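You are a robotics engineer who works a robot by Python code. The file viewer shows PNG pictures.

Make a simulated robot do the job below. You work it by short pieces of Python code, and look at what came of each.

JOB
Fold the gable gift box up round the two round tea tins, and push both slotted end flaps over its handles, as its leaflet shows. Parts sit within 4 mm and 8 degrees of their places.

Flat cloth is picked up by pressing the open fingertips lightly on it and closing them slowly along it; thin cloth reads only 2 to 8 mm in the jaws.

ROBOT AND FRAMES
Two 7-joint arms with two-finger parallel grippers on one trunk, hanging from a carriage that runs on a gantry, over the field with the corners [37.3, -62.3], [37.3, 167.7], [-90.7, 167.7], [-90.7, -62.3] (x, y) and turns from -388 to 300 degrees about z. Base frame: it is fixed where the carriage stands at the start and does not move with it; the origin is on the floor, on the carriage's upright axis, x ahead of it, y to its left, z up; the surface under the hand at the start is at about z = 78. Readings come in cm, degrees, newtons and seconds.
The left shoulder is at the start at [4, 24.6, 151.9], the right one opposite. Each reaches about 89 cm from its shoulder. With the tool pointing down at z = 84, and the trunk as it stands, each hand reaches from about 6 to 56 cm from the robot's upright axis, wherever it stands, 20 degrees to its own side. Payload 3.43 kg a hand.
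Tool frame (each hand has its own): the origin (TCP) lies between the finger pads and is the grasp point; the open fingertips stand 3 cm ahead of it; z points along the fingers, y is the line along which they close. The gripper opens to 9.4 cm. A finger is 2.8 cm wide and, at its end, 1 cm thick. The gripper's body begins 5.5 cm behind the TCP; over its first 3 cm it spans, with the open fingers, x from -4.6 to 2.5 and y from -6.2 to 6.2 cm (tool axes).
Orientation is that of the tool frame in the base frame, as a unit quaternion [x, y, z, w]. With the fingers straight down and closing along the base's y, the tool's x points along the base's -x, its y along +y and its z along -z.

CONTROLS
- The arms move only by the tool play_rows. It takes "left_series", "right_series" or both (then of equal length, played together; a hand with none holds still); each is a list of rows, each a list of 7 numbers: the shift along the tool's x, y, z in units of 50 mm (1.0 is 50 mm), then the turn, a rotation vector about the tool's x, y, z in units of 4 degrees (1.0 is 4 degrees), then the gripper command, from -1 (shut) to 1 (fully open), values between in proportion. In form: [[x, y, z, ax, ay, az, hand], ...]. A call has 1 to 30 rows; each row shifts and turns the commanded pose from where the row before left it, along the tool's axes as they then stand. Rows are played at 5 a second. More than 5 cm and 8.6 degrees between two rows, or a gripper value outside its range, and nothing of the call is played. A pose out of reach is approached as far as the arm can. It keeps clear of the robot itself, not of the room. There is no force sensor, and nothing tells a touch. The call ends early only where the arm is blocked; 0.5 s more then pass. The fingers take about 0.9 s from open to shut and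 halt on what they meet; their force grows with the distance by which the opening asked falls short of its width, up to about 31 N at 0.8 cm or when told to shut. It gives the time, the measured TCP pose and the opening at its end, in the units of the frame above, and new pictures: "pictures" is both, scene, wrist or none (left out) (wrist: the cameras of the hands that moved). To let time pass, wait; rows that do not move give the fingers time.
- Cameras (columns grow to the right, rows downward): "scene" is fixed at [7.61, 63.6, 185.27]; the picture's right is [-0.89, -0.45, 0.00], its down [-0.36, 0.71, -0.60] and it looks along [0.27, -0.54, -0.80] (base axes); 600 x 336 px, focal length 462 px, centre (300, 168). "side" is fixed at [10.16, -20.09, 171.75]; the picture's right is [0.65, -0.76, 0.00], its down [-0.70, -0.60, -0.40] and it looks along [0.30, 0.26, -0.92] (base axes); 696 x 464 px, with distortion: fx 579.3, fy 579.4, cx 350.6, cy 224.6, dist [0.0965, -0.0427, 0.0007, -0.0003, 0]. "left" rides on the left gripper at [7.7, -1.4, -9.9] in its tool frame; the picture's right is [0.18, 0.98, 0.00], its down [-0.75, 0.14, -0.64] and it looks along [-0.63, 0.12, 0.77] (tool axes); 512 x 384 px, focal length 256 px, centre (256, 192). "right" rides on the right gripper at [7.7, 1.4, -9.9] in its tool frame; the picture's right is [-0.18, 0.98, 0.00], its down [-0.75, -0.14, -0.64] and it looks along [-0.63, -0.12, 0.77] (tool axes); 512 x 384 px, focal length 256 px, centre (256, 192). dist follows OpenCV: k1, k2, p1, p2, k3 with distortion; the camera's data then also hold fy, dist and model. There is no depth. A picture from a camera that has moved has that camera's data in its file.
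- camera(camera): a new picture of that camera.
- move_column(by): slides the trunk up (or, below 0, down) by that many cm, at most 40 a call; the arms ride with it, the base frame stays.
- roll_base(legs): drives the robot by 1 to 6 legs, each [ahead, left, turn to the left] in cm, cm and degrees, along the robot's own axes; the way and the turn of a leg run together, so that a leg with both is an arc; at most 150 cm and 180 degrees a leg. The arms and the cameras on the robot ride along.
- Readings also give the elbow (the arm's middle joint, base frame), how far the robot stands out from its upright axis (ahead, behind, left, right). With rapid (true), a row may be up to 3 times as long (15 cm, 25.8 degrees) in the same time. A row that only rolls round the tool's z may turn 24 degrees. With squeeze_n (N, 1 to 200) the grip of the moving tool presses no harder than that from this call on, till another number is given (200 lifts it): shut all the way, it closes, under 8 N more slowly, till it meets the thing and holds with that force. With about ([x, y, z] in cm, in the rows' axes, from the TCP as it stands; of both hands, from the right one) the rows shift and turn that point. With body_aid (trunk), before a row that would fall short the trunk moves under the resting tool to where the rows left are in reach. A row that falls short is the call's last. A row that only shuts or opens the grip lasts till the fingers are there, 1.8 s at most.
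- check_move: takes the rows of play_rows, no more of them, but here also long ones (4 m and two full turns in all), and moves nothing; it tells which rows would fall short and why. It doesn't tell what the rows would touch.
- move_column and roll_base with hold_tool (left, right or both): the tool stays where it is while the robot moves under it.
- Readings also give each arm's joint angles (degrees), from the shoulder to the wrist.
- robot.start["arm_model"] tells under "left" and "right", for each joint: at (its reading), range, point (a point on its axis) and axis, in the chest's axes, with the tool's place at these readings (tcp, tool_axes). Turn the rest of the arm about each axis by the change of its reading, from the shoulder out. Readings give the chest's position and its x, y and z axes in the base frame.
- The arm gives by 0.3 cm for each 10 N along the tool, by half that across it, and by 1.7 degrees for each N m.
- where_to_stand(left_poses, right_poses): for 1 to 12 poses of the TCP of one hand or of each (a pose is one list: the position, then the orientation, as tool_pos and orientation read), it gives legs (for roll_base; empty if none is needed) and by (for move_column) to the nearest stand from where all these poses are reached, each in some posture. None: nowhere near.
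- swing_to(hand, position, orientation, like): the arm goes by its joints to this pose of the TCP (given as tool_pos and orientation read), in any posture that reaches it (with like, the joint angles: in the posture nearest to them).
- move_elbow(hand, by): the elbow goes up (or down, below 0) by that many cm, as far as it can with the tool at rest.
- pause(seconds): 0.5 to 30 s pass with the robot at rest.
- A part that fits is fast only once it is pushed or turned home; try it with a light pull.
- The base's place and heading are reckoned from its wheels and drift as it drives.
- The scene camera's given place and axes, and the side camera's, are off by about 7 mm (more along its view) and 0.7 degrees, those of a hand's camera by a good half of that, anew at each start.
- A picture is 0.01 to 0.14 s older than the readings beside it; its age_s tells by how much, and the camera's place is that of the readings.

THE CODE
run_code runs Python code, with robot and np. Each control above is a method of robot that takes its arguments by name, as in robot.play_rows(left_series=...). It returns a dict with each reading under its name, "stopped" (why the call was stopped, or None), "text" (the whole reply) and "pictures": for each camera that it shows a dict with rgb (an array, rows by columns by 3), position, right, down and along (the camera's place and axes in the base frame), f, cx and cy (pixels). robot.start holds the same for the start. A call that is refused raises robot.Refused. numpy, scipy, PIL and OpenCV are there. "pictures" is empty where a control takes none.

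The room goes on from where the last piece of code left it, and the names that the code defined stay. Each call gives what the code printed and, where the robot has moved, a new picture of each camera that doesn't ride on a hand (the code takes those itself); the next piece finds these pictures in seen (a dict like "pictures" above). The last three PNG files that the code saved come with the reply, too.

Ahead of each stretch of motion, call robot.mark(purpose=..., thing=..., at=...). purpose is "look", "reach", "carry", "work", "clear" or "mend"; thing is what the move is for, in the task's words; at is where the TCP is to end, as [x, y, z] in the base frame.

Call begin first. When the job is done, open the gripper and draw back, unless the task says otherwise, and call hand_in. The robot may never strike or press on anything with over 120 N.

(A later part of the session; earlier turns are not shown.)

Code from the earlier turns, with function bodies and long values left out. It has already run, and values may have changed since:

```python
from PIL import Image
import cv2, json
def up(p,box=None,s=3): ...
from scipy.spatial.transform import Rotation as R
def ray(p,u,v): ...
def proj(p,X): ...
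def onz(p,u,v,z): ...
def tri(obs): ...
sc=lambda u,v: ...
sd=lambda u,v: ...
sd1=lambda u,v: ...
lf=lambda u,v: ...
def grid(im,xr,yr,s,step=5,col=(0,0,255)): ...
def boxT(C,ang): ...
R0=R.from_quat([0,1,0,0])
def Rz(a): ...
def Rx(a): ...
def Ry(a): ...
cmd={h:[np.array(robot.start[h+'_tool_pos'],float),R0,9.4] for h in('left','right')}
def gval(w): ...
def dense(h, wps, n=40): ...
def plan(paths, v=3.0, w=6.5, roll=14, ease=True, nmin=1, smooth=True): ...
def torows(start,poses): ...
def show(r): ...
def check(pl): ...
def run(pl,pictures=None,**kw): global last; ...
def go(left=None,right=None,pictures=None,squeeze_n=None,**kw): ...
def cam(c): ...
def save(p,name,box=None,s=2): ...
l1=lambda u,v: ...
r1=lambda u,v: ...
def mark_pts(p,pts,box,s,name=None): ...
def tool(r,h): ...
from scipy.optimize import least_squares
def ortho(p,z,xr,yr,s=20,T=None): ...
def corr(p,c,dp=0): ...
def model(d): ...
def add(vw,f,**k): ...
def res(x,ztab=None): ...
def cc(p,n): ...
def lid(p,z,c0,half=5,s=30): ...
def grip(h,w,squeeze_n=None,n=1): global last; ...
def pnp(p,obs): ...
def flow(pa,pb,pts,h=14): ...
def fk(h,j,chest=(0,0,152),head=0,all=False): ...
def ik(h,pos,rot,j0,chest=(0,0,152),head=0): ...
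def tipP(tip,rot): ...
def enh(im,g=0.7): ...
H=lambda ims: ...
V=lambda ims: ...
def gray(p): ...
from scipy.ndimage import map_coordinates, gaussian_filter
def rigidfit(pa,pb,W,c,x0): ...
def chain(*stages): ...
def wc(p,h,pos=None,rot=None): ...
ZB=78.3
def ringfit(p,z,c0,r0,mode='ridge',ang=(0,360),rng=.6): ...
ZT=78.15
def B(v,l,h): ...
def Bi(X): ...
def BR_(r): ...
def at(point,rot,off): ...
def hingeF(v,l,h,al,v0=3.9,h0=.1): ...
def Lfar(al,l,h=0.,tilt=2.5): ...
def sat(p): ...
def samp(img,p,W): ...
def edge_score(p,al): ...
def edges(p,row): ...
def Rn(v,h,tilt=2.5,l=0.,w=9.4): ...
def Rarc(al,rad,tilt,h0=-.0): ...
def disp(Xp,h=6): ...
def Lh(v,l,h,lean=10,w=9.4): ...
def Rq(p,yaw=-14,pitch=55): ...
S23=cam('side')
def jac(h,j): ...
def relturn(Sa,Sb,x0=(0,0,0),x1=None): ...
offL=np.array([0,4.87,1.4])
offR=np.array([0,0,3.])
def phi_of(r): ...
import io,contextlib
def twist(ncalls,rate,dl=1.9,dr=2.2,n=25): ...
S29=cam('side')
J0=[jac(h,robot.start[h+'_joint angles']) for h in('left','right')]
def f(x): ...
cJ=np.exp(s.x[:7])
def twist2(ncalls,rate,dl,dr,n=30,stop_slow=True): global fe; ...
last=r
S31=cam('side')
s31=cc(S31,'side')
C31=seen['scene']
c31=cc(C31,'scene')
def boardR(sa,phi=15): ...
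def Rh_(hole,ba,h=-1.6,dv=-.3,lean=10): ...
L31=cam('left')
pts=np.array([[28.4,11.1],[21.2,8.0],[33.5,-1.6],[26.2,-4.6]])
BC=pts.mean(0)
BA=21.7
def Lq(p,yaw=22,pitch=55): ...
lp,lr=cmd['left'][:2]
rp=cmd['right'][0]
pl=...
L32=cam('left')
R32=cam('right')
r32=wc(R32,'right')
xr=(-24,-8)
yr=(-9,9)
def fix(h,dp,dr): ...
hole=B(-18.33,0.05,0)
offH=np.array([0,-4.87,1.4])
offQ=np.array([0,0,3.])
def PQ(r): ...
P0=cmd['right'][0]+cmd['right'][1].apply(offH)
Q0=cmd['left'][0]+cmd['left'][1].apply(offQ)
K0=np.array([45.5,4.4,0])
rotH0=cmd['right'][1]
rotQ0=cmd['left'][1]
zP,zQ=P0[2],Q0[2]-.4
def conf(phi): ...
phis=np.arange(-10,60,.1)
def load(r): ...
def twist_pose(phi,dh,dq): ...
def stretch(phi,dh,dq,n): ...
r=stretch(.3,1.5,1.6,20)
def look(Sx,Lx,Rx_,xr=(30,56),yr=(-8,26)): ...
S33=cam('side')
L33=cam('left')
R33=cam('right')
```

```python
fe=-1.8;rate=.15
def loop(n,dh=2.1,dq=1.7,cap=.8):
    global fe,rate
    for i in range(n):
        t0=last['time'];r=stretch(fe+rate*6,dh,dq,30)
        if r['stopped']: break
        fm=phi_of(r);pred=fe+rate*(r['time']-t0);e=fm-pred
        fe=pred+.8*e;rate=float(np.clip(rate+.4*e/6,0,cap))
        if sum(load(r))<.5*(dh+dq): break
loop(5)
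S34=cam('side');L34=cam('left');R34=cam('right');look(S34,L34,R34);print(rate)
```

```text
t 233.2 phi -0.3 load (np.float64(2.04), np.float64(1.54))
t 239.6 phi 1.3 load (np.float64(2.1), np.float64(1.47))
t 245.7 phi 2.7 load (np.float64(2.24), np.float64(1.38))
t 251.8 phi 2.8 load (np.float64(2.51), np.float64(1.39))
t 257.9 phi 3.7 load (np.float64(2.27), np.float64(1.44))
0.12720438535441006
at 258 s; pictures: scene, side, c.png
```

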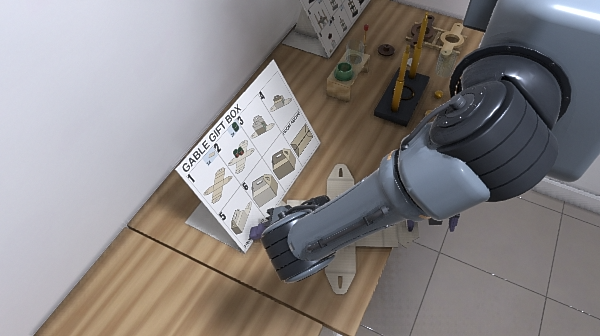

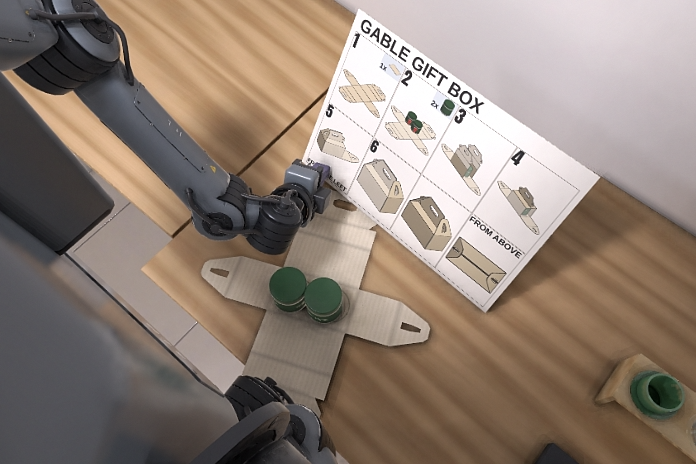

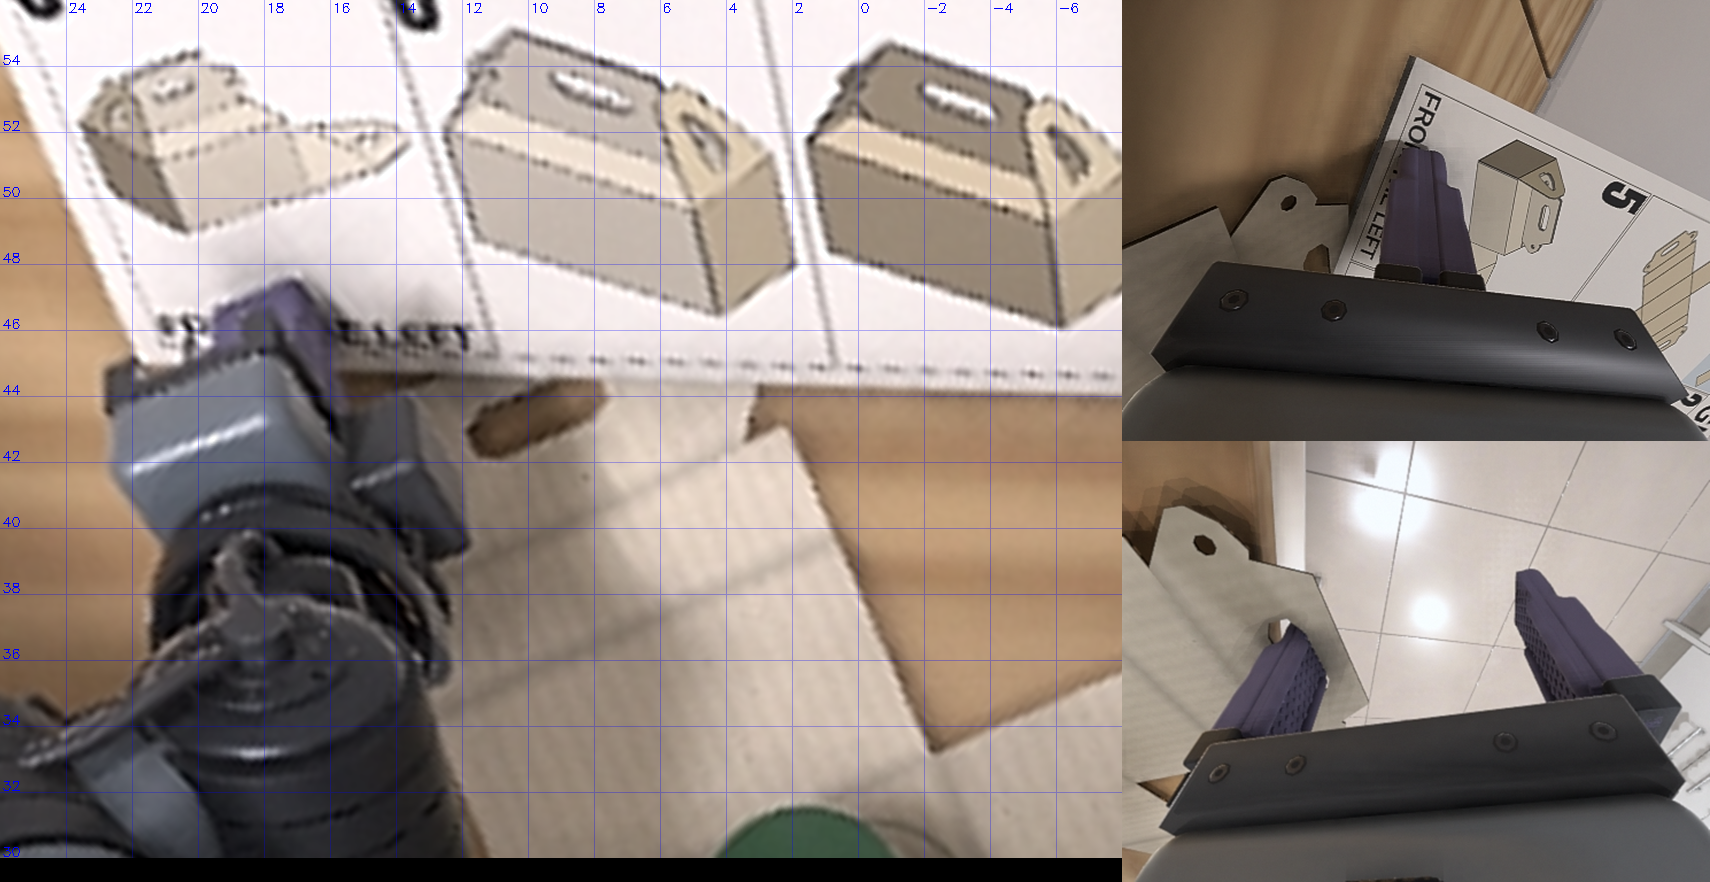

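```python
def outline():
    h=[(3.87,6.78),(14.75,6.78),(14.75,5.35),(16.65,6.95),(17.3,6.95),(18.1,6.15),(18.5,5.15),(18.4,4.82),(20.35,3.85)]
    far=h+[(v,-l) for v,l in h[::-1]]
    hole=[(17.35,1.5),(17.75,2.17),(18.55,2.17),(18.92,1.5),(18.92,-1.5),(18.55,-2.17),(17.75,-2.17),(17.35,-1.5),(17.35,1.5)]
    fl=[(3.87,6.78),(3.87,14.1),(1.7,19.1),(.9,19.75),(-.9,19.75),(-1.7,19.1),(-3.87,14.1),(-3.87,6.78)]
    return [far,[(-v,l) for v,l in far],fl,[(v,-l) for v,l in fl]],[hole,[(-v,l) for v,l in hole]]
def fitblank(p,x0,z=ZB,sel=lambda v,l:True):
    s=gaussian_filter(sat(p),.6);x=np.array(x0,float);E=[]
    for poly in outline()[0]:
        for a,b in zip(poly[:-1],poly[1:]):
            a,b=np.array(a),np.array(b);n=np.linalg.norm(b-a)
            if n>2:
                for t in np.arange(.4,n-.3,.3):
                    q=a+(b-a)*t/n;nn=np.array([(b-a)[1],-(b-a)[0]])/n
                    if sel(*q): E.append((q,nn))
    for rng in(.9,.5,.3):
        T=boxT(x[:2],x[2]);ob=[]
        for q,nn in E:
            ts=np.linspace(-rng,rng,41);W=T(np.c_[q+ts[:,None]*nn,np.full(41,z)]);uv=proj(p,W)-.5
            if uv.min()<1 or uv[:,0].max()>s.shape[1]-2 or uv[:,1].max()>s.shape[0]-2: continue
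            v=map_coordinates(s,[uv[:,1],uv[:,0]],order=1);g=np.abs(np.gradient(v))
            if np.ptp(v)>.05 and v.min()>.02 and v.max()>.15: ob.append((q,nn,W[np.argmax(g),:2]))
        f=lambda x:np.array([(Rz(-x[2]).apply([*(w-x[:2]),0])[:2]-q)@nn for q,nn,w in ob])
        r=least_squares(f,x,loss='cauchy',f_scale=.06);x=r.x
    return x
ims=[]
for Sx,x0 in((S23,(26.,1.4,27.3)),(S29,(27.4,3.,21.3)),(S33,(27.4,3.2,21.7)),(S34,(27.1,2.2,24))):
    p=cc(Sx,'side');x=fitblank(p,x0);print(x);xr=(13,22);yr=(-8,8)
    im=grid(ortho(p,ZB,xr,yr,54,boxT(x[:2],x[2])),xr,yr,54,step=1)
    for poly in (outline()[0][0],outline()[1][0]): cv2.polylines(im,[np.int32([((yr[1]-l)*54,(xr[1]-v)*54) for v,l in poly])],False,(255,0,0),1)
    ims.append(im)
Image.fromarray(V([H(ims[:2]),H(ims[2:])])).save('o.png')
```

```text
[25.84  1.41 27.5 ]
[27.34  3.14 21.17]
[27.35  3.28 22.19]
[26.8   2.39 23.84]
at 258 s; pictures: o.png
```

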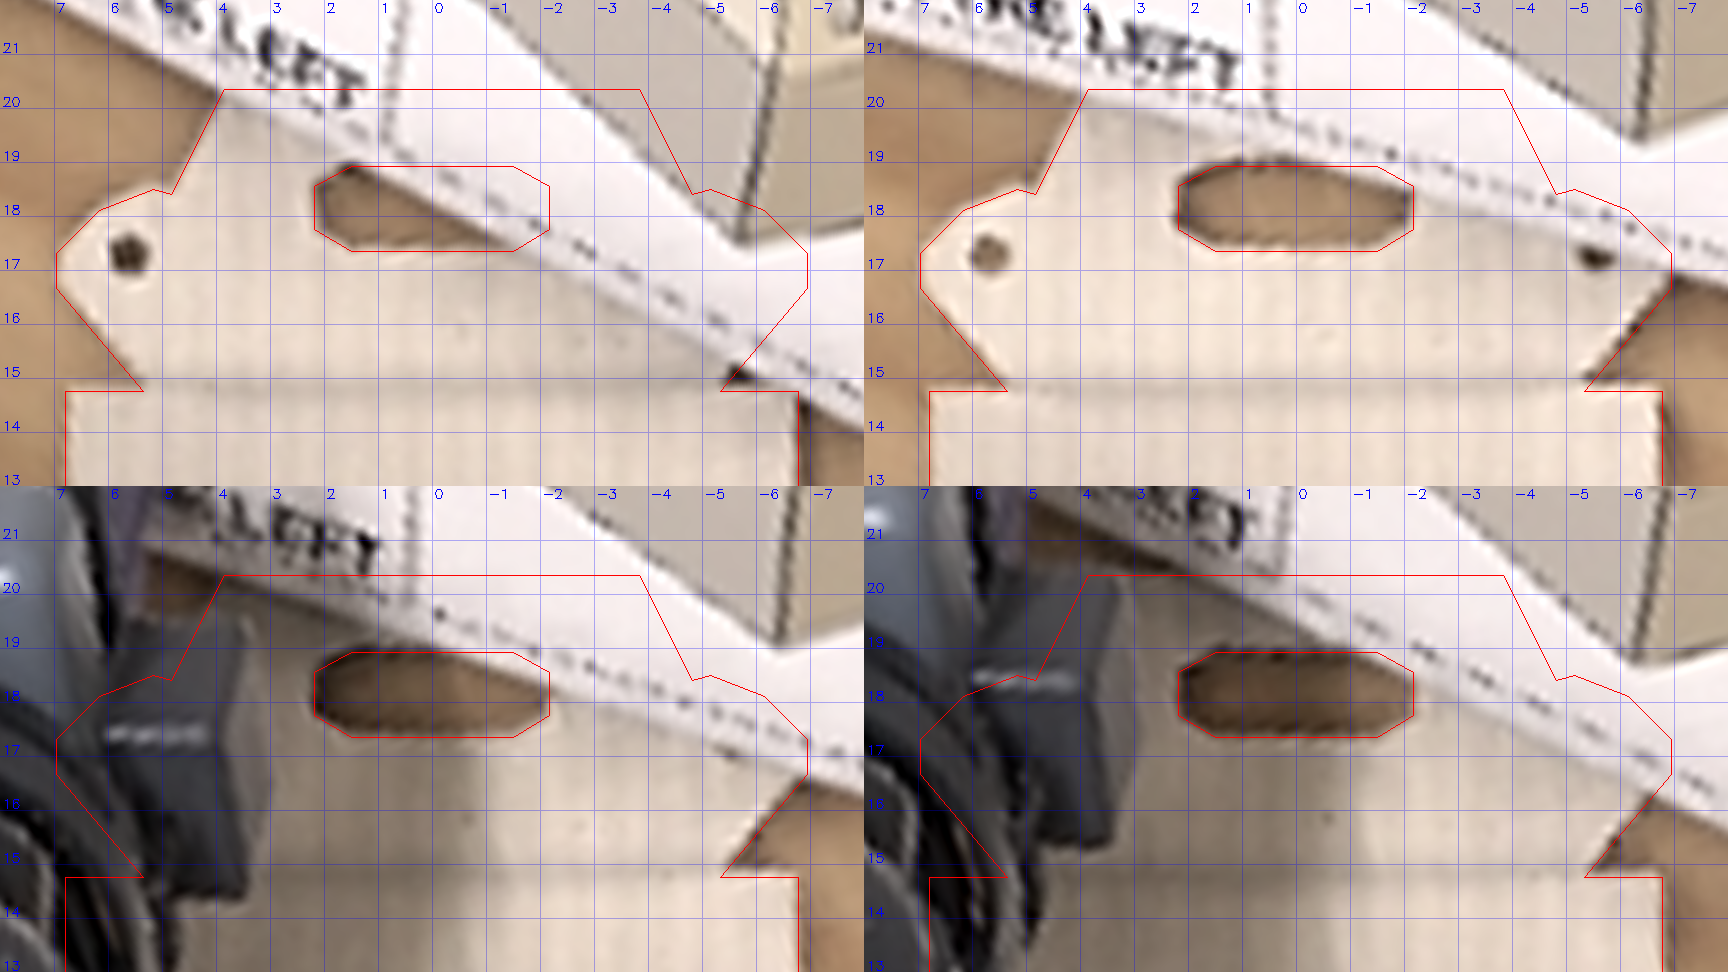

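```python
Lprev=L34;track=np.array([[257.,50.],[352,128],[435,172]])
def loop2(n,dh=2.0,dq=1.6):
    global Lprev,track
    for i in range(n):
        loop(1,dh,dq)
        Ln=cam('left');d=flow(Lprev,Ln,track,h=10);track=track+d;Lprev=Ln;print('   corner',track[0].round(1),d[0].round(1))
        if last['stopped'] or abs(d[0][1])>6 or track[0][1]>85 or sum(load(last))<.5*(dh+dq): break
zQ-=.2
loop2(8)
S35=cam('side');L35=cam('left');R35=cam('right');look(S35,L35,R35);print(rate,fitblank(cc(S35,'side'),(26.2,1,27)))
```

```text
t 264.5 phi 3.3 load (np.float64(2.4), np.float64(1.32))
   corner [257.2  50.1] [0.2 0.1]
t 270.6 phi 3.1 load (np.float64(2.22), np.float64(1.4))
   corner [257.3  50.2] [0.  0.1]
t 276.7 phi 3.4 load (np.float64(2.07), np.float64(1.42))
   corner [257.5  50.3] [0.2 0.2]
t 282.8 phi 3.5 load (np.float64(2.09), np.float64(1.4))
   corner [257.7  50.5] [0.2 0.1]
t 288.9 phi 3.2 load (np.float64(2.21), np.float64(1.37))
   corner [257.8  50.5] [0.1 0.1]
t 295.0 phi 3.4 load (np.float64(2.11), np.float64(1.39))
   corner [257.9  50.7] [0.1 0.2]
t 301.1 phi 3.5 load (np.float64(2.11), np.float64(1.38))
   corner [258.   50.7] [0.1 0. ]
t 307.2 phi 3.5 load (np.float64(2.15), np.float64(1.37))
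   corner [258.1  50.9] [0.1 0.2]
0.009074697260022933 [26.71  2.35 23.07]
at 307 s; pictures: scene, side, c.png
```

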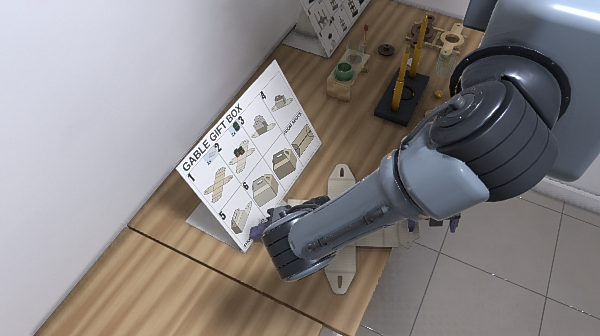

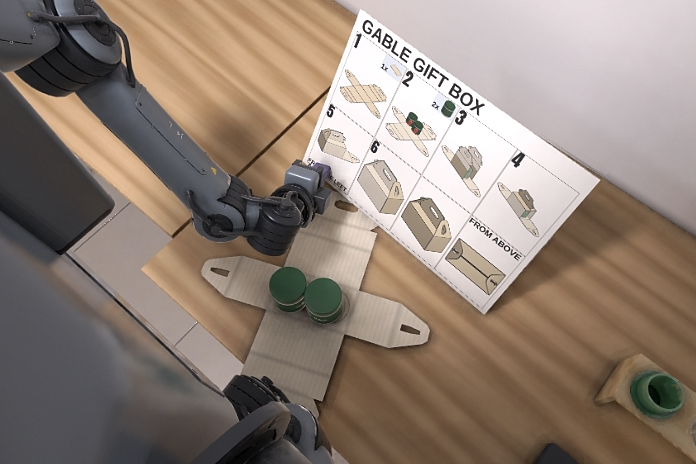

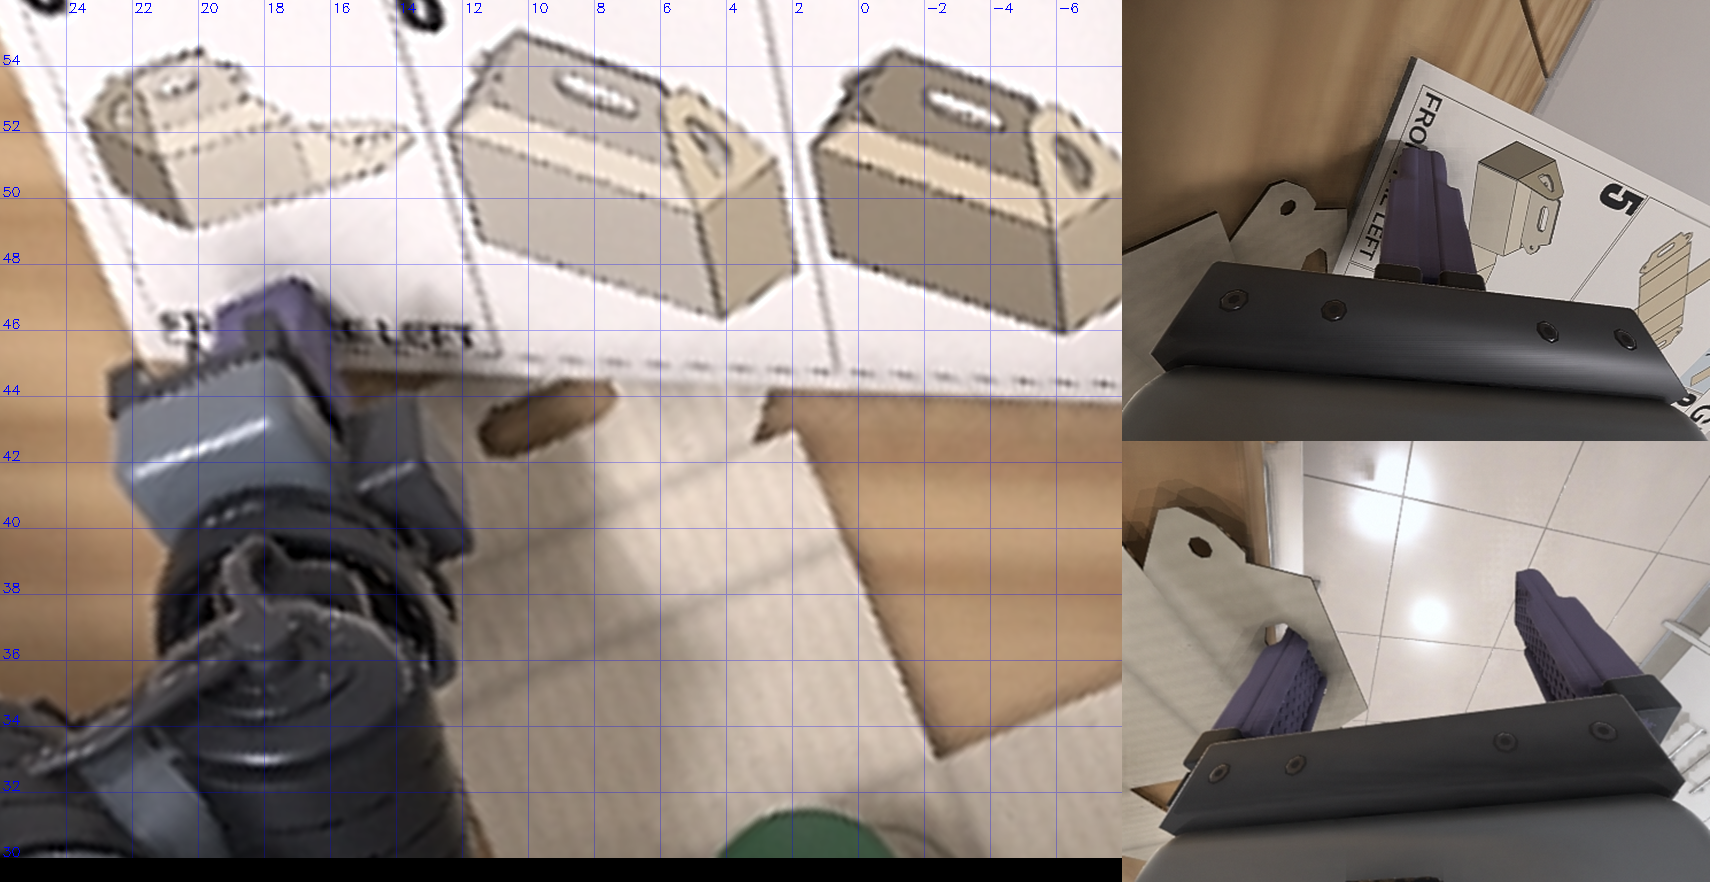

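```python
show(last)
def jacH(h,j,hd=0):
    J=jac(h,j);Hm=Rz(hd).as_matrix();return np.r_[Hm@J[:3],Hm@J[3:]]
cA=cJ.copy();cB=1/np.array([1470,1470,1470,1470,400,400,35.]);cC=1/np.array([2000,2000,900,900,250,250,35.])
for c in(cB,cC): c[:6]*=.03/np.mean([(J[2]**2*c).sum()*100 for J in J0])
a,b=PQ(last);u=(b-a)*[1,1,0];u/=np.linalg.norm(u)
def comp(h,j,hd=0):
    off=cmd[h][1].apply(offH if h=='right' else offQ)/100;J=jacH(h,j,hd);tau=J.T@np.r_[u,np.cross(off,u)]
    return [round(float((J[:3]@(c*tau))@u*100),4) for c in(cA,cB,cC)],tau.round(2)
for h in('right','left'): print(h,comp(h,last[h+'_joint angles']))
for ch,hd in[((-15,0,130),0),((-20,0,122),0),((-18,-8,120),0),((-22,-8,115),10),((-12,-5,125),0)]:
    print(ch,hd)
    for h in('right','left'):
        for j0 in(last[h+'_joint angles'],):
            j,e=ik(h,cmd[h][0],cmd[h][1],np.array(j0),ch,hd);print('  ',h,j.round(0),round(e,2),comp(h,j,hd),fk(h,j,ch,hd,True)[2][3])
```

```text
left [43.29 15.79 82.41] err [-1.01 -0.98  0.42] rot err [-1.3  0.4 -1.3] w 0.0 j [38.8, 17.8, -122.7, 67.3, 36.0, -69.6, 16.3]
right [ 5.35 -6.99 80.99] err [1.74 1.26 0.56] rot err [-0.  -1.9 -1.1] w 9.4 j [-8.0, 26.3, -69.9, 96.1, -25.6, -73.5, -16.7]
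t 307.2 stopped None chest [0.05, 0.05, 147.04]
right ([0.0501, 0.0567, 0.0574], array([ 0.58, -0.37,  0.34,  0.27,  0.12,  0.09, -0.01]))
left ([0.048, 0.0593, 0.0585], array([ 0.57,  0.45,  0.18, -0.43,  0.08, -0.07, -0.  ]))
(-15, 0, 130) 0
   right [ -21.   14.  -39.  122.   -1. -106.  -72.] 0.0 ([0.0235, 0.0342, 0.0358], array([ 0.44, -0.27,  0.06,  0.2 , -0.  ,  0.21, -0.01])) [-20.73 -30.68  97.97]
   left [ 45.  28. -90.  81.  23. -70.  -6.] 0.0 ([0.0364, 0.0451, 0.0464], array([ 0.42,  0.43,  0.26, -0.35,  0.09, -0.02, -0.  ])) [ 11.18  37.59 107.7 ]
(-20, 0, 122) 0
   right [ -17.   10.  -35.  129.   -0. -115.  -78.] 5.61 ([0.0176, 0.0272, 0.0295], array([ 0.38, -0.23,  0.03,  0.12, -0.01,  0.21, -0.01])) [-23.26 -28.43  88.98]
   left [ 48.  28. -78.  84.   9. -73.  -6.] 0.0 ([0.0307, 0.0391, 0.0408], array([ 0.36,  0.43,  0.26, -0.33,  0.08, -0.02, -0.  ])) [  7.56  38.1  101.48]
(-18, -8, 120) 0
   right [ -11.    6.  -48.  126.   -0. -115.  -65.] 8.92 ([0.0173, 0.0266, 0.0288], array([ 0.37, -0.24,  0.11,  0.1 , -0.01,  0.2 , -0.01])) [-18.6  -34.11  86.32]
   left [ 45.  42. -73.  95.   1. -70.  -1.] 0.0 ([0.031, 0.0349, 0.0386], array([ 0.34,  0.36,  0.28, -0.33,  0.09, -0.03, -0.  ])) [  6.09  36.92 101.51]
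(-22, -8, 115) 10
   right [ -15.    6.  -38.  135.   -0. -115.  -66.] 15.91 ([0.0164, 0.0236, 0.0264], array([ 0.37, -0.16,  0.1 ,  0.06, -0.01,  0.2 , -0.01])) [-19.57 -34.4   81.59]
   left [ 54.  25. -70.  82. -12. -66.  -2.] 0.0 ([0.0258, 0.0307, 0.033], array([ 0.32,  0.36,  0.23, -0.29,  0.09, -0.03, -0.  ])) [ 1.65 33.1  97.08]
(-12, -5, 125) 0
   right [ -16.   13.  -52.  126.    1. -115.  -62.] 0.0 ([0.0203, 0.0299, 0.0316], array([ 0.4 , -0.27,  0.14,  0.14, -0.01,  0.19, -0.01])) [-15.14 -35.05  92.18]
   left [ 46.  40. -90.  98.  24. -74.  -8.] 0.0 ([0.0345, 0.0391, 0.0424], array([ 0.38,  0.38,  0.28, -0.35,  0.08, -0.02, -0.  ])) [ 12.13  39.14 105.73]
at 307 s; pictures: none, as the robot has not moved
```

```python
r=stretch(3.2,0.1,0.1,8)
pre={h:tool(last,h) for h in('left','right')}
r=robot.roll_base(legs=[[-15,0,0]],hold_tool='both');last=r;show(r)
r=robot.move_column(by=-17,hold_tool='both');last=r;show(r);print(r['robot x, y, heading'],r['left_elbow'],r['right_elbow'])
for h in('right','left'): print(h,comp(h,last[h+'_joint angles']))
S36=cam('side');L36=cam('left');R36=cam('right');look(S36,L36,R36)
```

```text
t 309.1 phi 3.6 load (np.float64(0.16), np.float64(-0.02))
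left [43.31 15.9  81.84] err [ 0.25 -0.08 -0.15] rot err [-0.3  0.1 -0.1] w 0.0 j [38.9, 4.9, -104.3, 33.5, 14.5, -48.6, 20.5]
right [ 5.59 -6.67 80.67] err [0.36 0.41 0.24] rot err [-0.4 -0.1 -0.4] w 9.39 j [-4.9, 11.9, -41.9, 83.7, -45.9, -78.3, -26.5]
t 312.6 stopped None chest [-14.82, 0.05, 146.9]
left [43.33 15.84 82.19] err [ 0.27 -0.14  0.2 ] rot err [-0.3  0.1 -0.1] w 0.0 j [49.2, 25.4, -99.9, 77.5, 13.7, -70.0, 11.2]
right [ 5.65 -6.63 80.77] err [0.42 0.45 0.34] rot err [-0.5 -0.1 -0.3] w 9.39 j [-23.3, -6.6, -17.4, 110.3, -57.1, -107.5, -41.6]
t 315.2 stopped None chest [-14.78, 0.06, 133.37]
[-14.68, 0.25, -0.1] [13.01, 36.36, 112.17] [-21.17, -19.85, 101.43]
right ([0.0234, 0.033, 0.0319], array([ 0.47, -0.29, -0.11,  0.2 ,  0.  ,  0.16, -0.01]))
left ([0.0388, 0.0491, 0.0501], array([ 0.45,  0.45,  0.22, -0.39,  0.08, -0.06, -0.  ]))
at 315 s; pictures: scene, side, c.png
```

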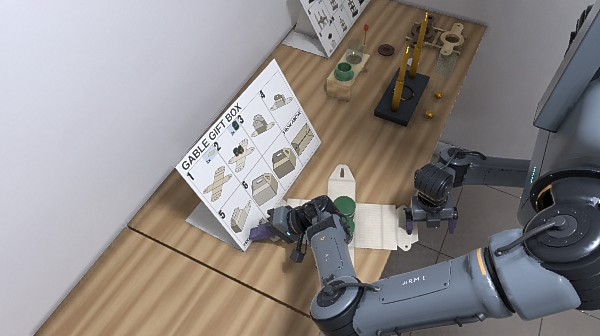

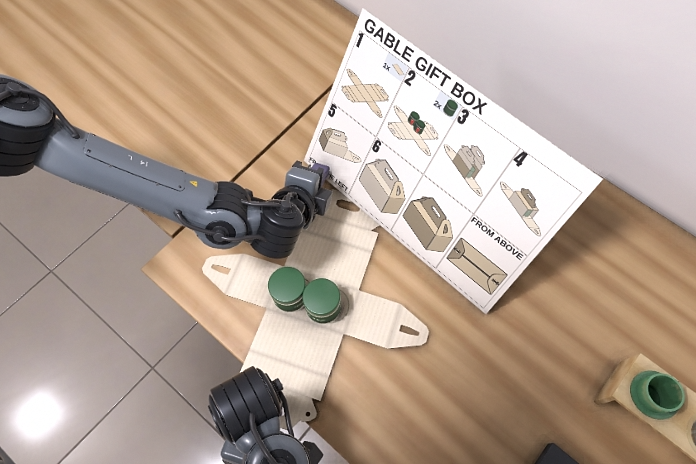

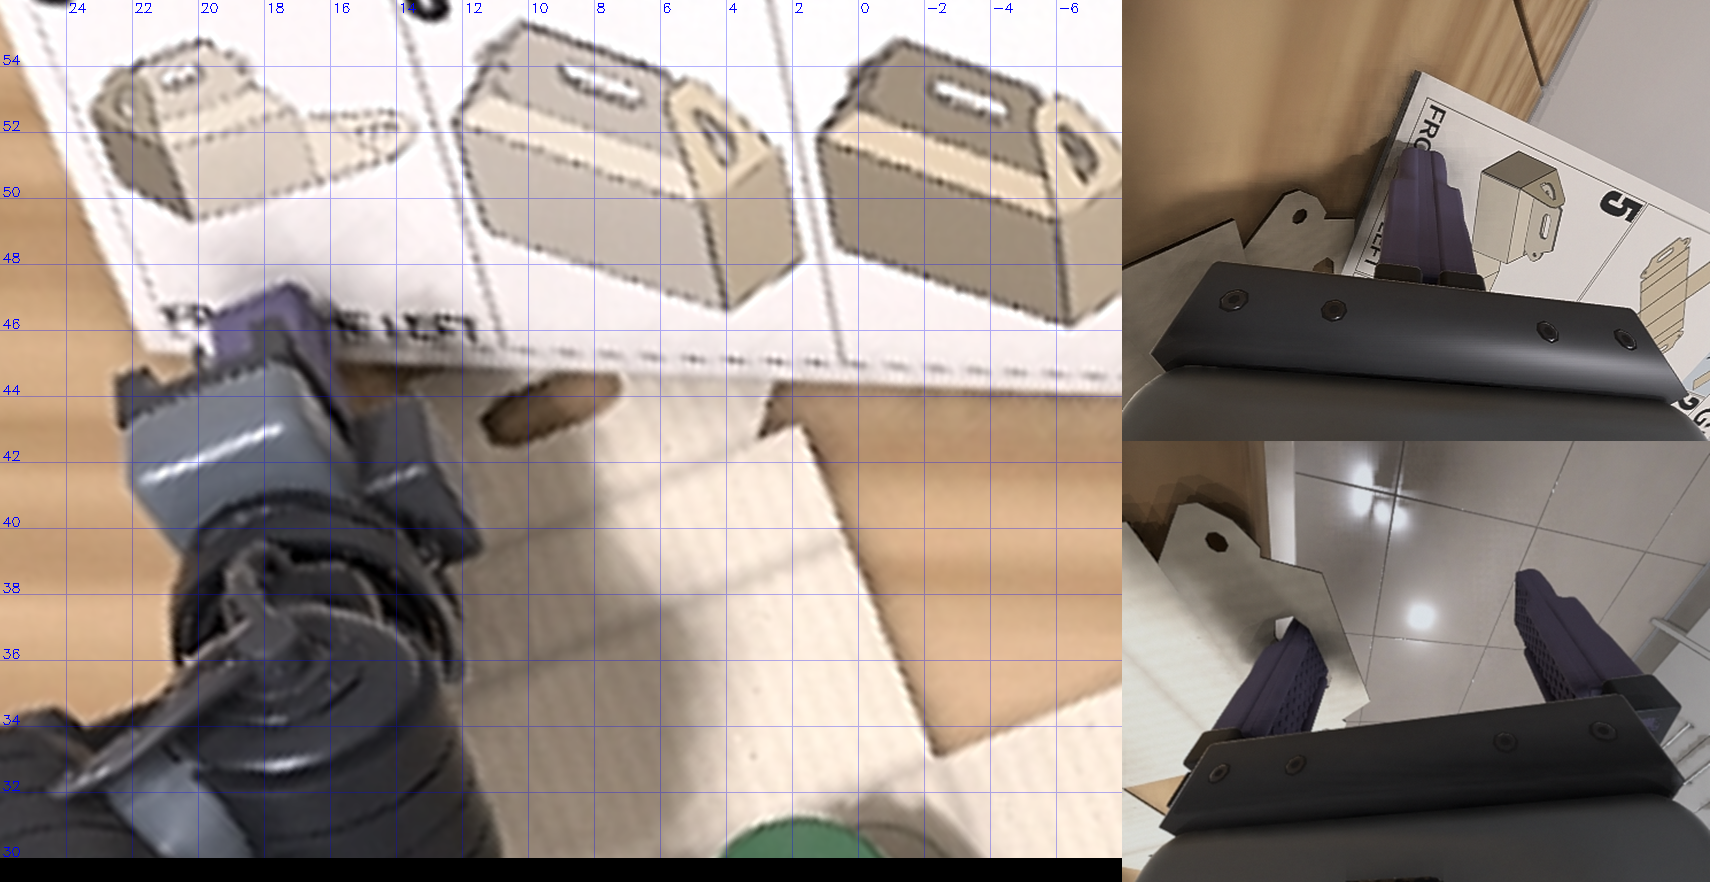

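```python
fix('right',np.array([.4,.43,.28]),[-.45,-.1,-.35]);fix('left',np.array([.26,-.11,.03]),[-.3,.1,-.1])
rotH0=R.from_rotvec(np.radians([-.45,-.1,-.35]))*rotH0;zP+=.05
fe=3.6;rate=0.03
r=stretch(3.7,1.3,1.9,20);show(r)
Lprev=cam('left');track=np.array([[258.,51.],[352,128],[435,172]])
loop2(3,1.45,2.15);show(last)
S37=cam('side');L37=cam('left');R37=cam('right');look(S37,L37,R37)
```

```text
t 322.8 phi 4.5 load (np.float64(1.28), np.float64(1.64))
left [43.2  15.97 82.19] err [-1.34 -0.96  0.2 ] rot err [-0.7  1.1 -1.9] w 0.0 j [48.9, 26.7, -98.9, 78.9, 12.4, -68.3, 10.6]
right [ 5.26 -7.22 80.91] err [1.08 0.69 0.42] rot err [ 0.9 -1.7 -0.2] w 9.4 j [-24.7, -4.4, -17.5, 112.5, -57.8, -104.9, -40.8]
t 322.8 stopped None chest [-14.78, 0.08, 133.39]
t 329.1 phi 6.2 load (np.float64(1.17), np.float64(1.88))
   corner [258.   53.9] [0.  2.9]
t 335.6 phi 9.6 load (np.float64(1.38), np.float64(1.63))
   corner [260.4  68.7] [ 2.4 14.8]
left [43.1  16.13 82.15] err [-1.31 -0.98  0.16] rot err [-0.7  0.3 -1.8] w 0.0 j [49.5, 26.8, -100.4, 79.6, 14.1, -69.0, 10.5]
right [ 5.29 -8.94 81.1 ] err [1.25 0.63 0.61] rot err [ 1.5 -1.8 -0.8] w 9.4 j [-26.6, -5.5, -13.7, 115.0, -58.9, -105.0, -45.9]
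t 335.6 stopped None chest [-14.65, 0.07, 133.14]
at 336 s; pictures: scene, side, c.png
```

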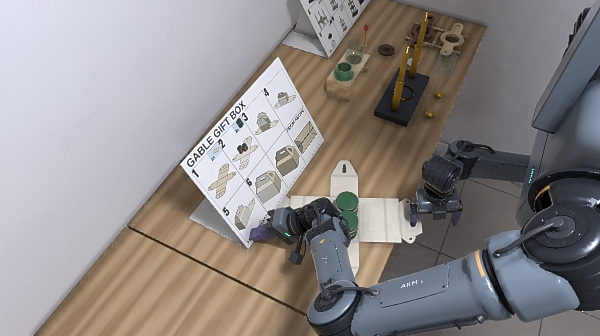

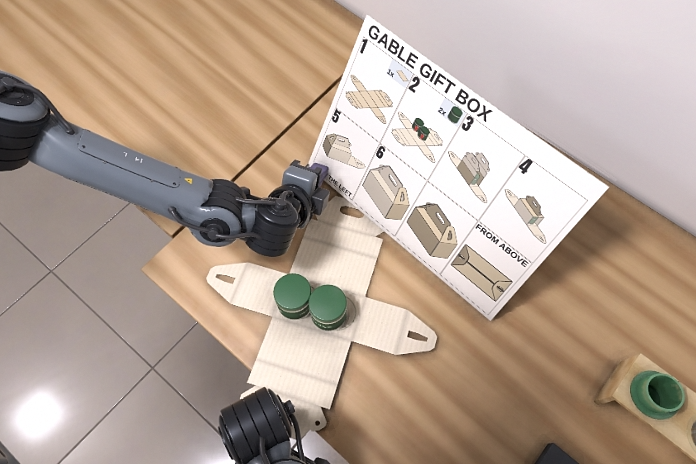

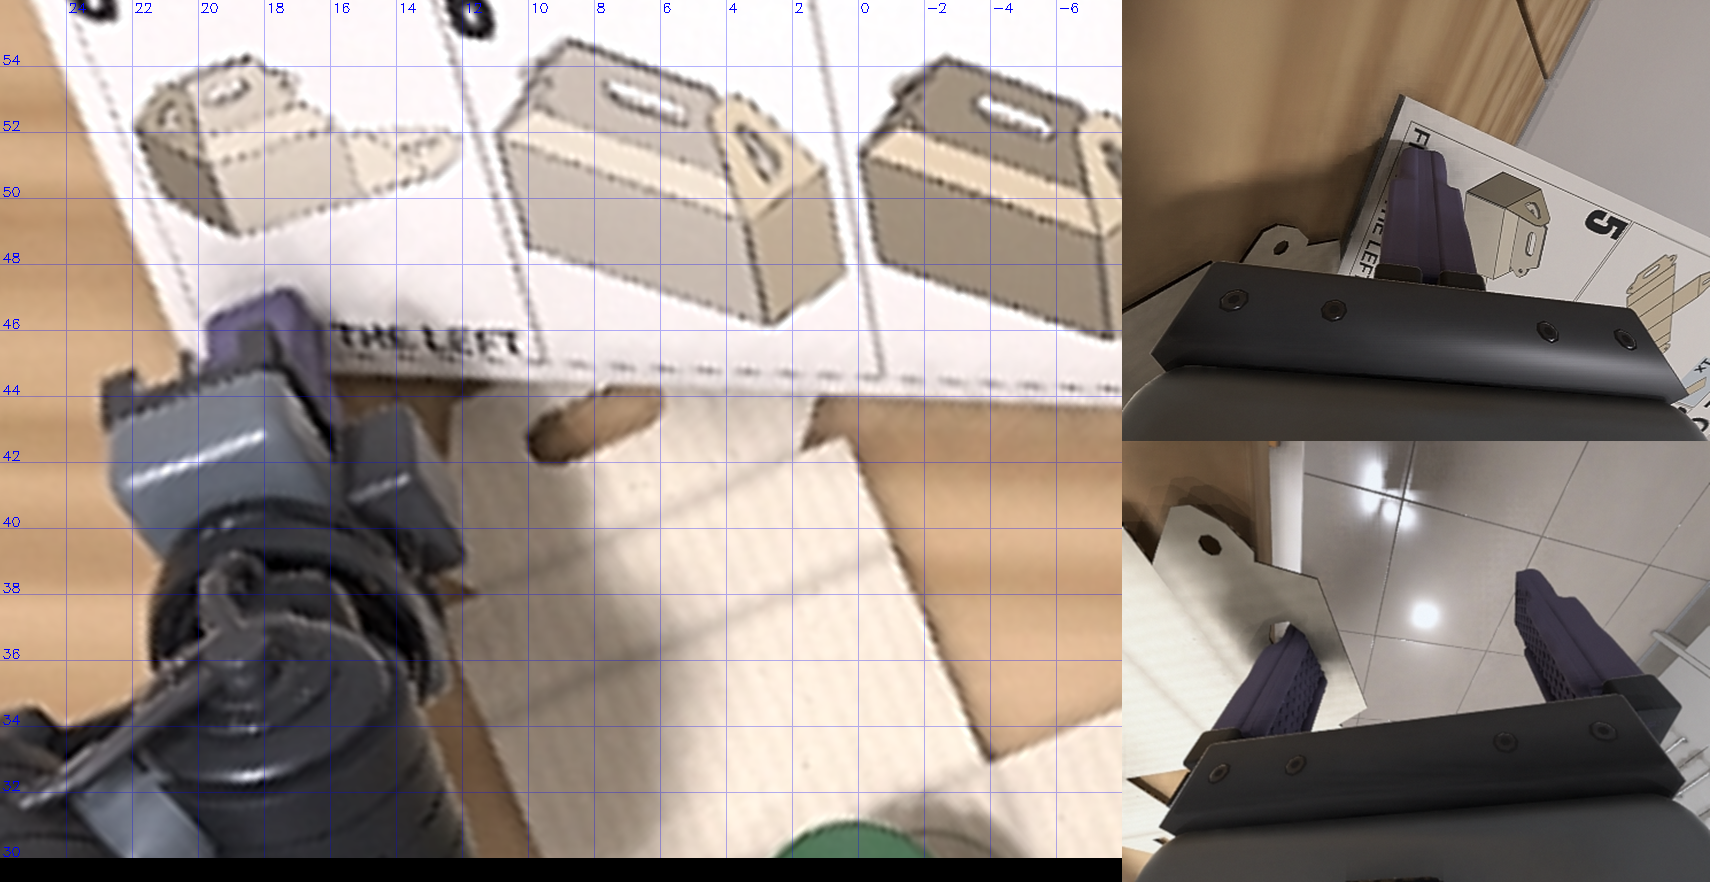

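```python
r=stretch(phi_of(last)+.3,0.,-.3,8);show(r)
S38=cam('side');s38=cc(S38,'side');x=fitblank(s38,(26.6,.9,23.7));print(x);BC,BA=x[:2],x[2]
hole=B(-18.2,0,0);print(hole,PQ(last))
def comp2(h,j,rot,off,F,hd=0):
    J=jacH(h,j,hd);F=np.array(F,float);tau=J.T@np.r_[F,np.cross(rot.apply(off)/100,F)]
    return [(J[:3]@(c*tau)*100).round(3) for c in(cA,cC)],tau.round(2)
lh=Lh(-18.5,0,-1.6,4);rq=Rq((46,-18.5,80.9),-18)
for ch,hd in[((-14.8,0,133.3),0),((-14.8,-10,133.3),0),((-18,-12,130),0),((-15,-6,131),-12)]:
    print(ch,hd)
    j,e=ik('left',lh[0],lh[1],np.array([-20,0,-30,110,-40,-100,0.]),ch,hd);print('  L',j.round(0),round(e,2),comp2('left',j,lh[1],offL,[.95,-.31,0],hd))
    j,e=ik('right',rq[0],rq[1],np.array([40,25,-90,75,30,-60,-10.]),ch,hd);print('  R',j.round(0),round(e,2),comp2('right',j,rq[1],offR,[-.95,.31,.4],hd))
xr=(30,56);yr=(-26,24)
Image.fromarray(grid(ortho(s38,78.3,xr,yr,30),xr,yr,30,step=2)).save('c.png')
```

```text
t 337.7 phi 8.8 load (np.float64(-0.21), np.float64(0.1))
left [41.92 15.71 81.76] err [-0.11 -0.03 -0.23] rot err [ 0.2 -0.  -0.1] w 0.0 j [49.5, 25.9, -102.7, 79.6, 16.4, -71.9, 11.0]
right [  5.05 -10.32  80.63] err [-0.17 -0.13  0.14] rot err [ 0.2  0.  -0.1] w 9.39 j [-26.4, -6.4, -11.5, 114.2, -59.2, -106.7, -50.4]
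t 337.7 stopped None chest [-14.89, 0.05, 133.01]
[25.96 -0.35 24.15]
[ 9.35 -7.8  78.15] (array([ 9.07, -8.18, 78.4 ]), array([44.2 , 16.63, 80.04]))
(-14.8, 0, 133.3) 0
  L [ -6.  -1. -56.  96. -19. -95.   9.] 0.0 ([array([ 0.03, -0.  ,  0.01]), array([ 0.03, -0.01,  0.01])], array([ 0.52, -0.2 ,  0.22,  0.19,  0.02,  0.11, -0.03]))
  R [ 36.  27. -83.  78.  33. -60. -22.] 0.0 ([array([-0.02,  0.02, -0.01]), array([-0.02,  0.03, -0.01])], array([-0.27, -0.29, -0.2 ,  0.3 , -0.04, -0.02,  0.  ]))
(-14.8, -10, 133.3) 0
  L [-16.   8. -43. 110. -23. -94.   0.] 0.0 ([array([ 0.03, -0.  ,  0.01]), array([ 0.03, -0.01,  0.01])], array([ 0.52, -0.21,  0.17,  0.21,  0.01,  0.14, -0.03]))
  R [ 40.  14. -89.  69.  35. -66. -20.] 0.0 ([array([-0.02,  0.02, -0.01]), array([-0.02,  0.03, -0.01])], array([-0.27, -0.38, -0.17,  0.32, -0.04, -0.02,  0.  ]))
(-18, -12, 130) 0
  L [ -17.    6.  -38.  115.  -15. -100.  -13.] 0.0 ([array([ 0.03, -0.  ,  0.01]), array([ 0.03, -0.01,  0.01])], array([ 0.49, -0.19,  0.12,  0.19, -0.01,  0.17, -0.03]))
  R [ 43.  11. -86.  67.  29. -68. -18.] 0.0 ([array([-0.02,  0.02, -0.01]), array([-0.02,  0.04, -0.  ])], array([-0.23, -0.41, -0.15,  0.33, -0.04, -0.02,  0.  ]))
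(-15, -6, 131) -12
  L [-17.   8. -43. 114. -16. -97.   6.] 0.0 ([array([ 0.03, -0.  ,  0.01]), array([ 0.03, -0.01,  0.01])], array([ 0.52, -0.11,  0.24,  0.18,  0.01,  0.12, -0.03]))
  R [ 42.   8. -88.  67.  27. -61. -21.] 0.0 ([array([-0.02,  0.02, -0.01]), array([-0.02,  0.03, -0.01])], array([-0.26, -0.32, -0.16,  0.3 , -0.04, -0.02,  0.  ]))
at 338 s; pictures: scene, side, c.png
```

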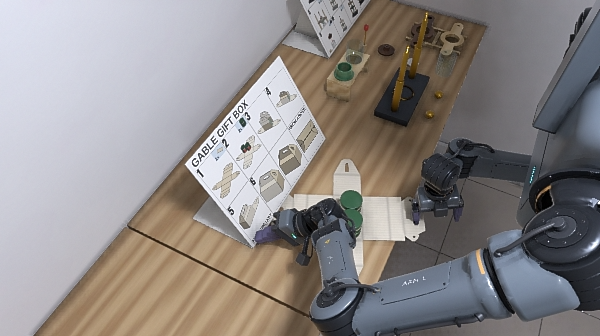

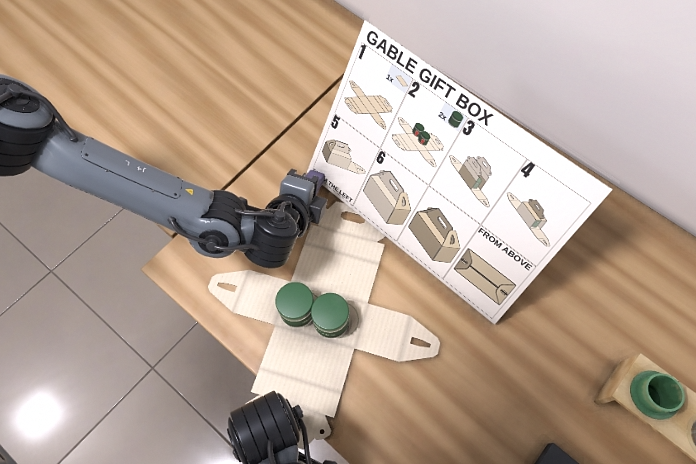

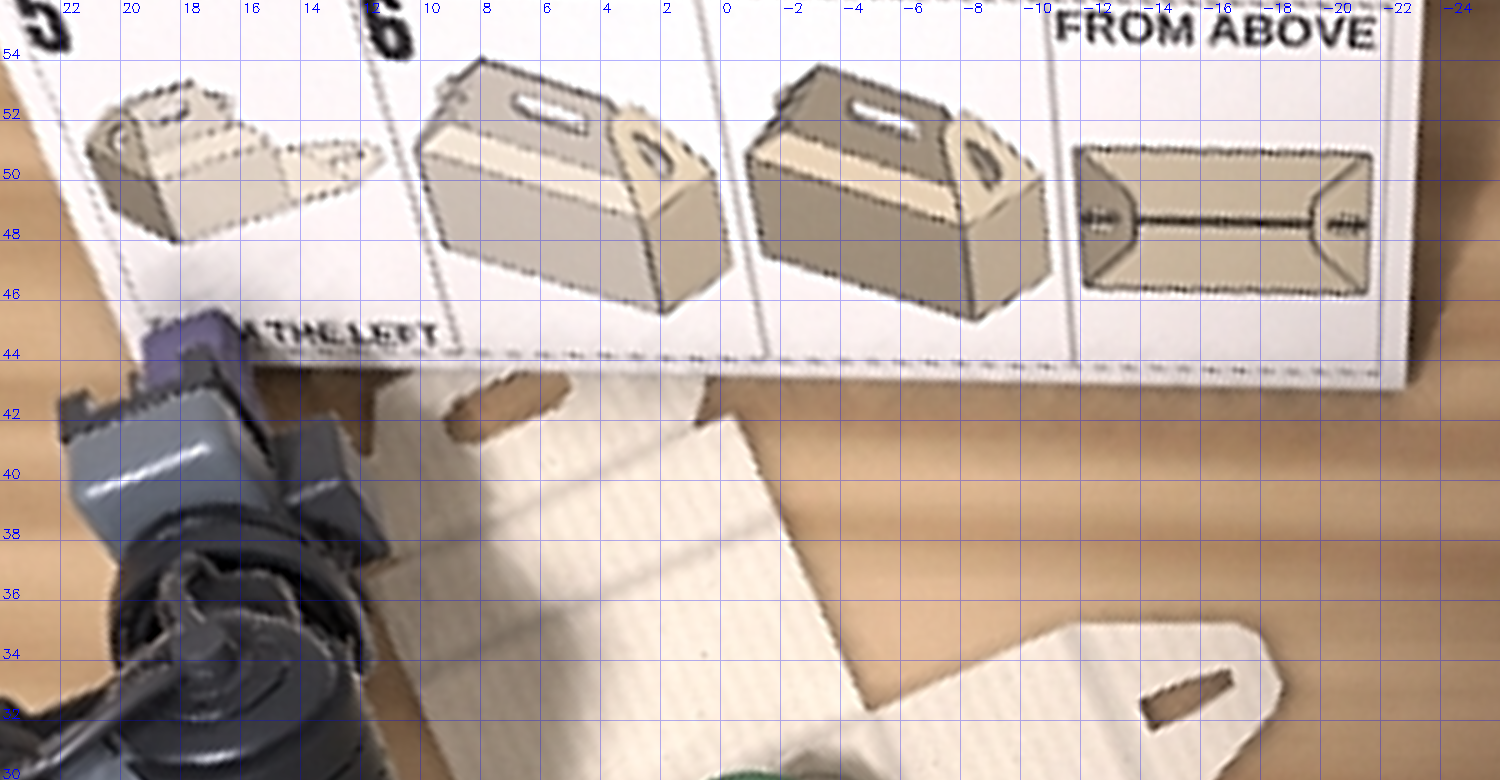

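```python
import inspect
S=cam('scene'); D=cam('side'); L=cam('left'); Rr=cam('right')
save(S,'s.png'); save(D,'d.png'); save(Rr,'r.png')
print(cmd); print(BC,BA)
```

```text
{'left': [array([42.03, 15.74, 81.99]), Rotation.from_matrix(array([[-0.37,  0.53,  0.76],
                            [ 0.93,  0.21,  0.31],
                            [-0.  ,  0.82, -0.57]])), np.float64(0.0)], 'right': [array([  5.22, -10.19,  80.49]), Rotation.from_matrix(array([[ 0.47, -0.87, -0.15],
                            [-0.88, -0.47, -0.09],
                            [ 0.01,  0.17, -0.98]])), np.float64(9.4)]}
[25.96 -0.35] 24.14992451544674
at 338 s; pictures: s.png, d.png, r.png
```

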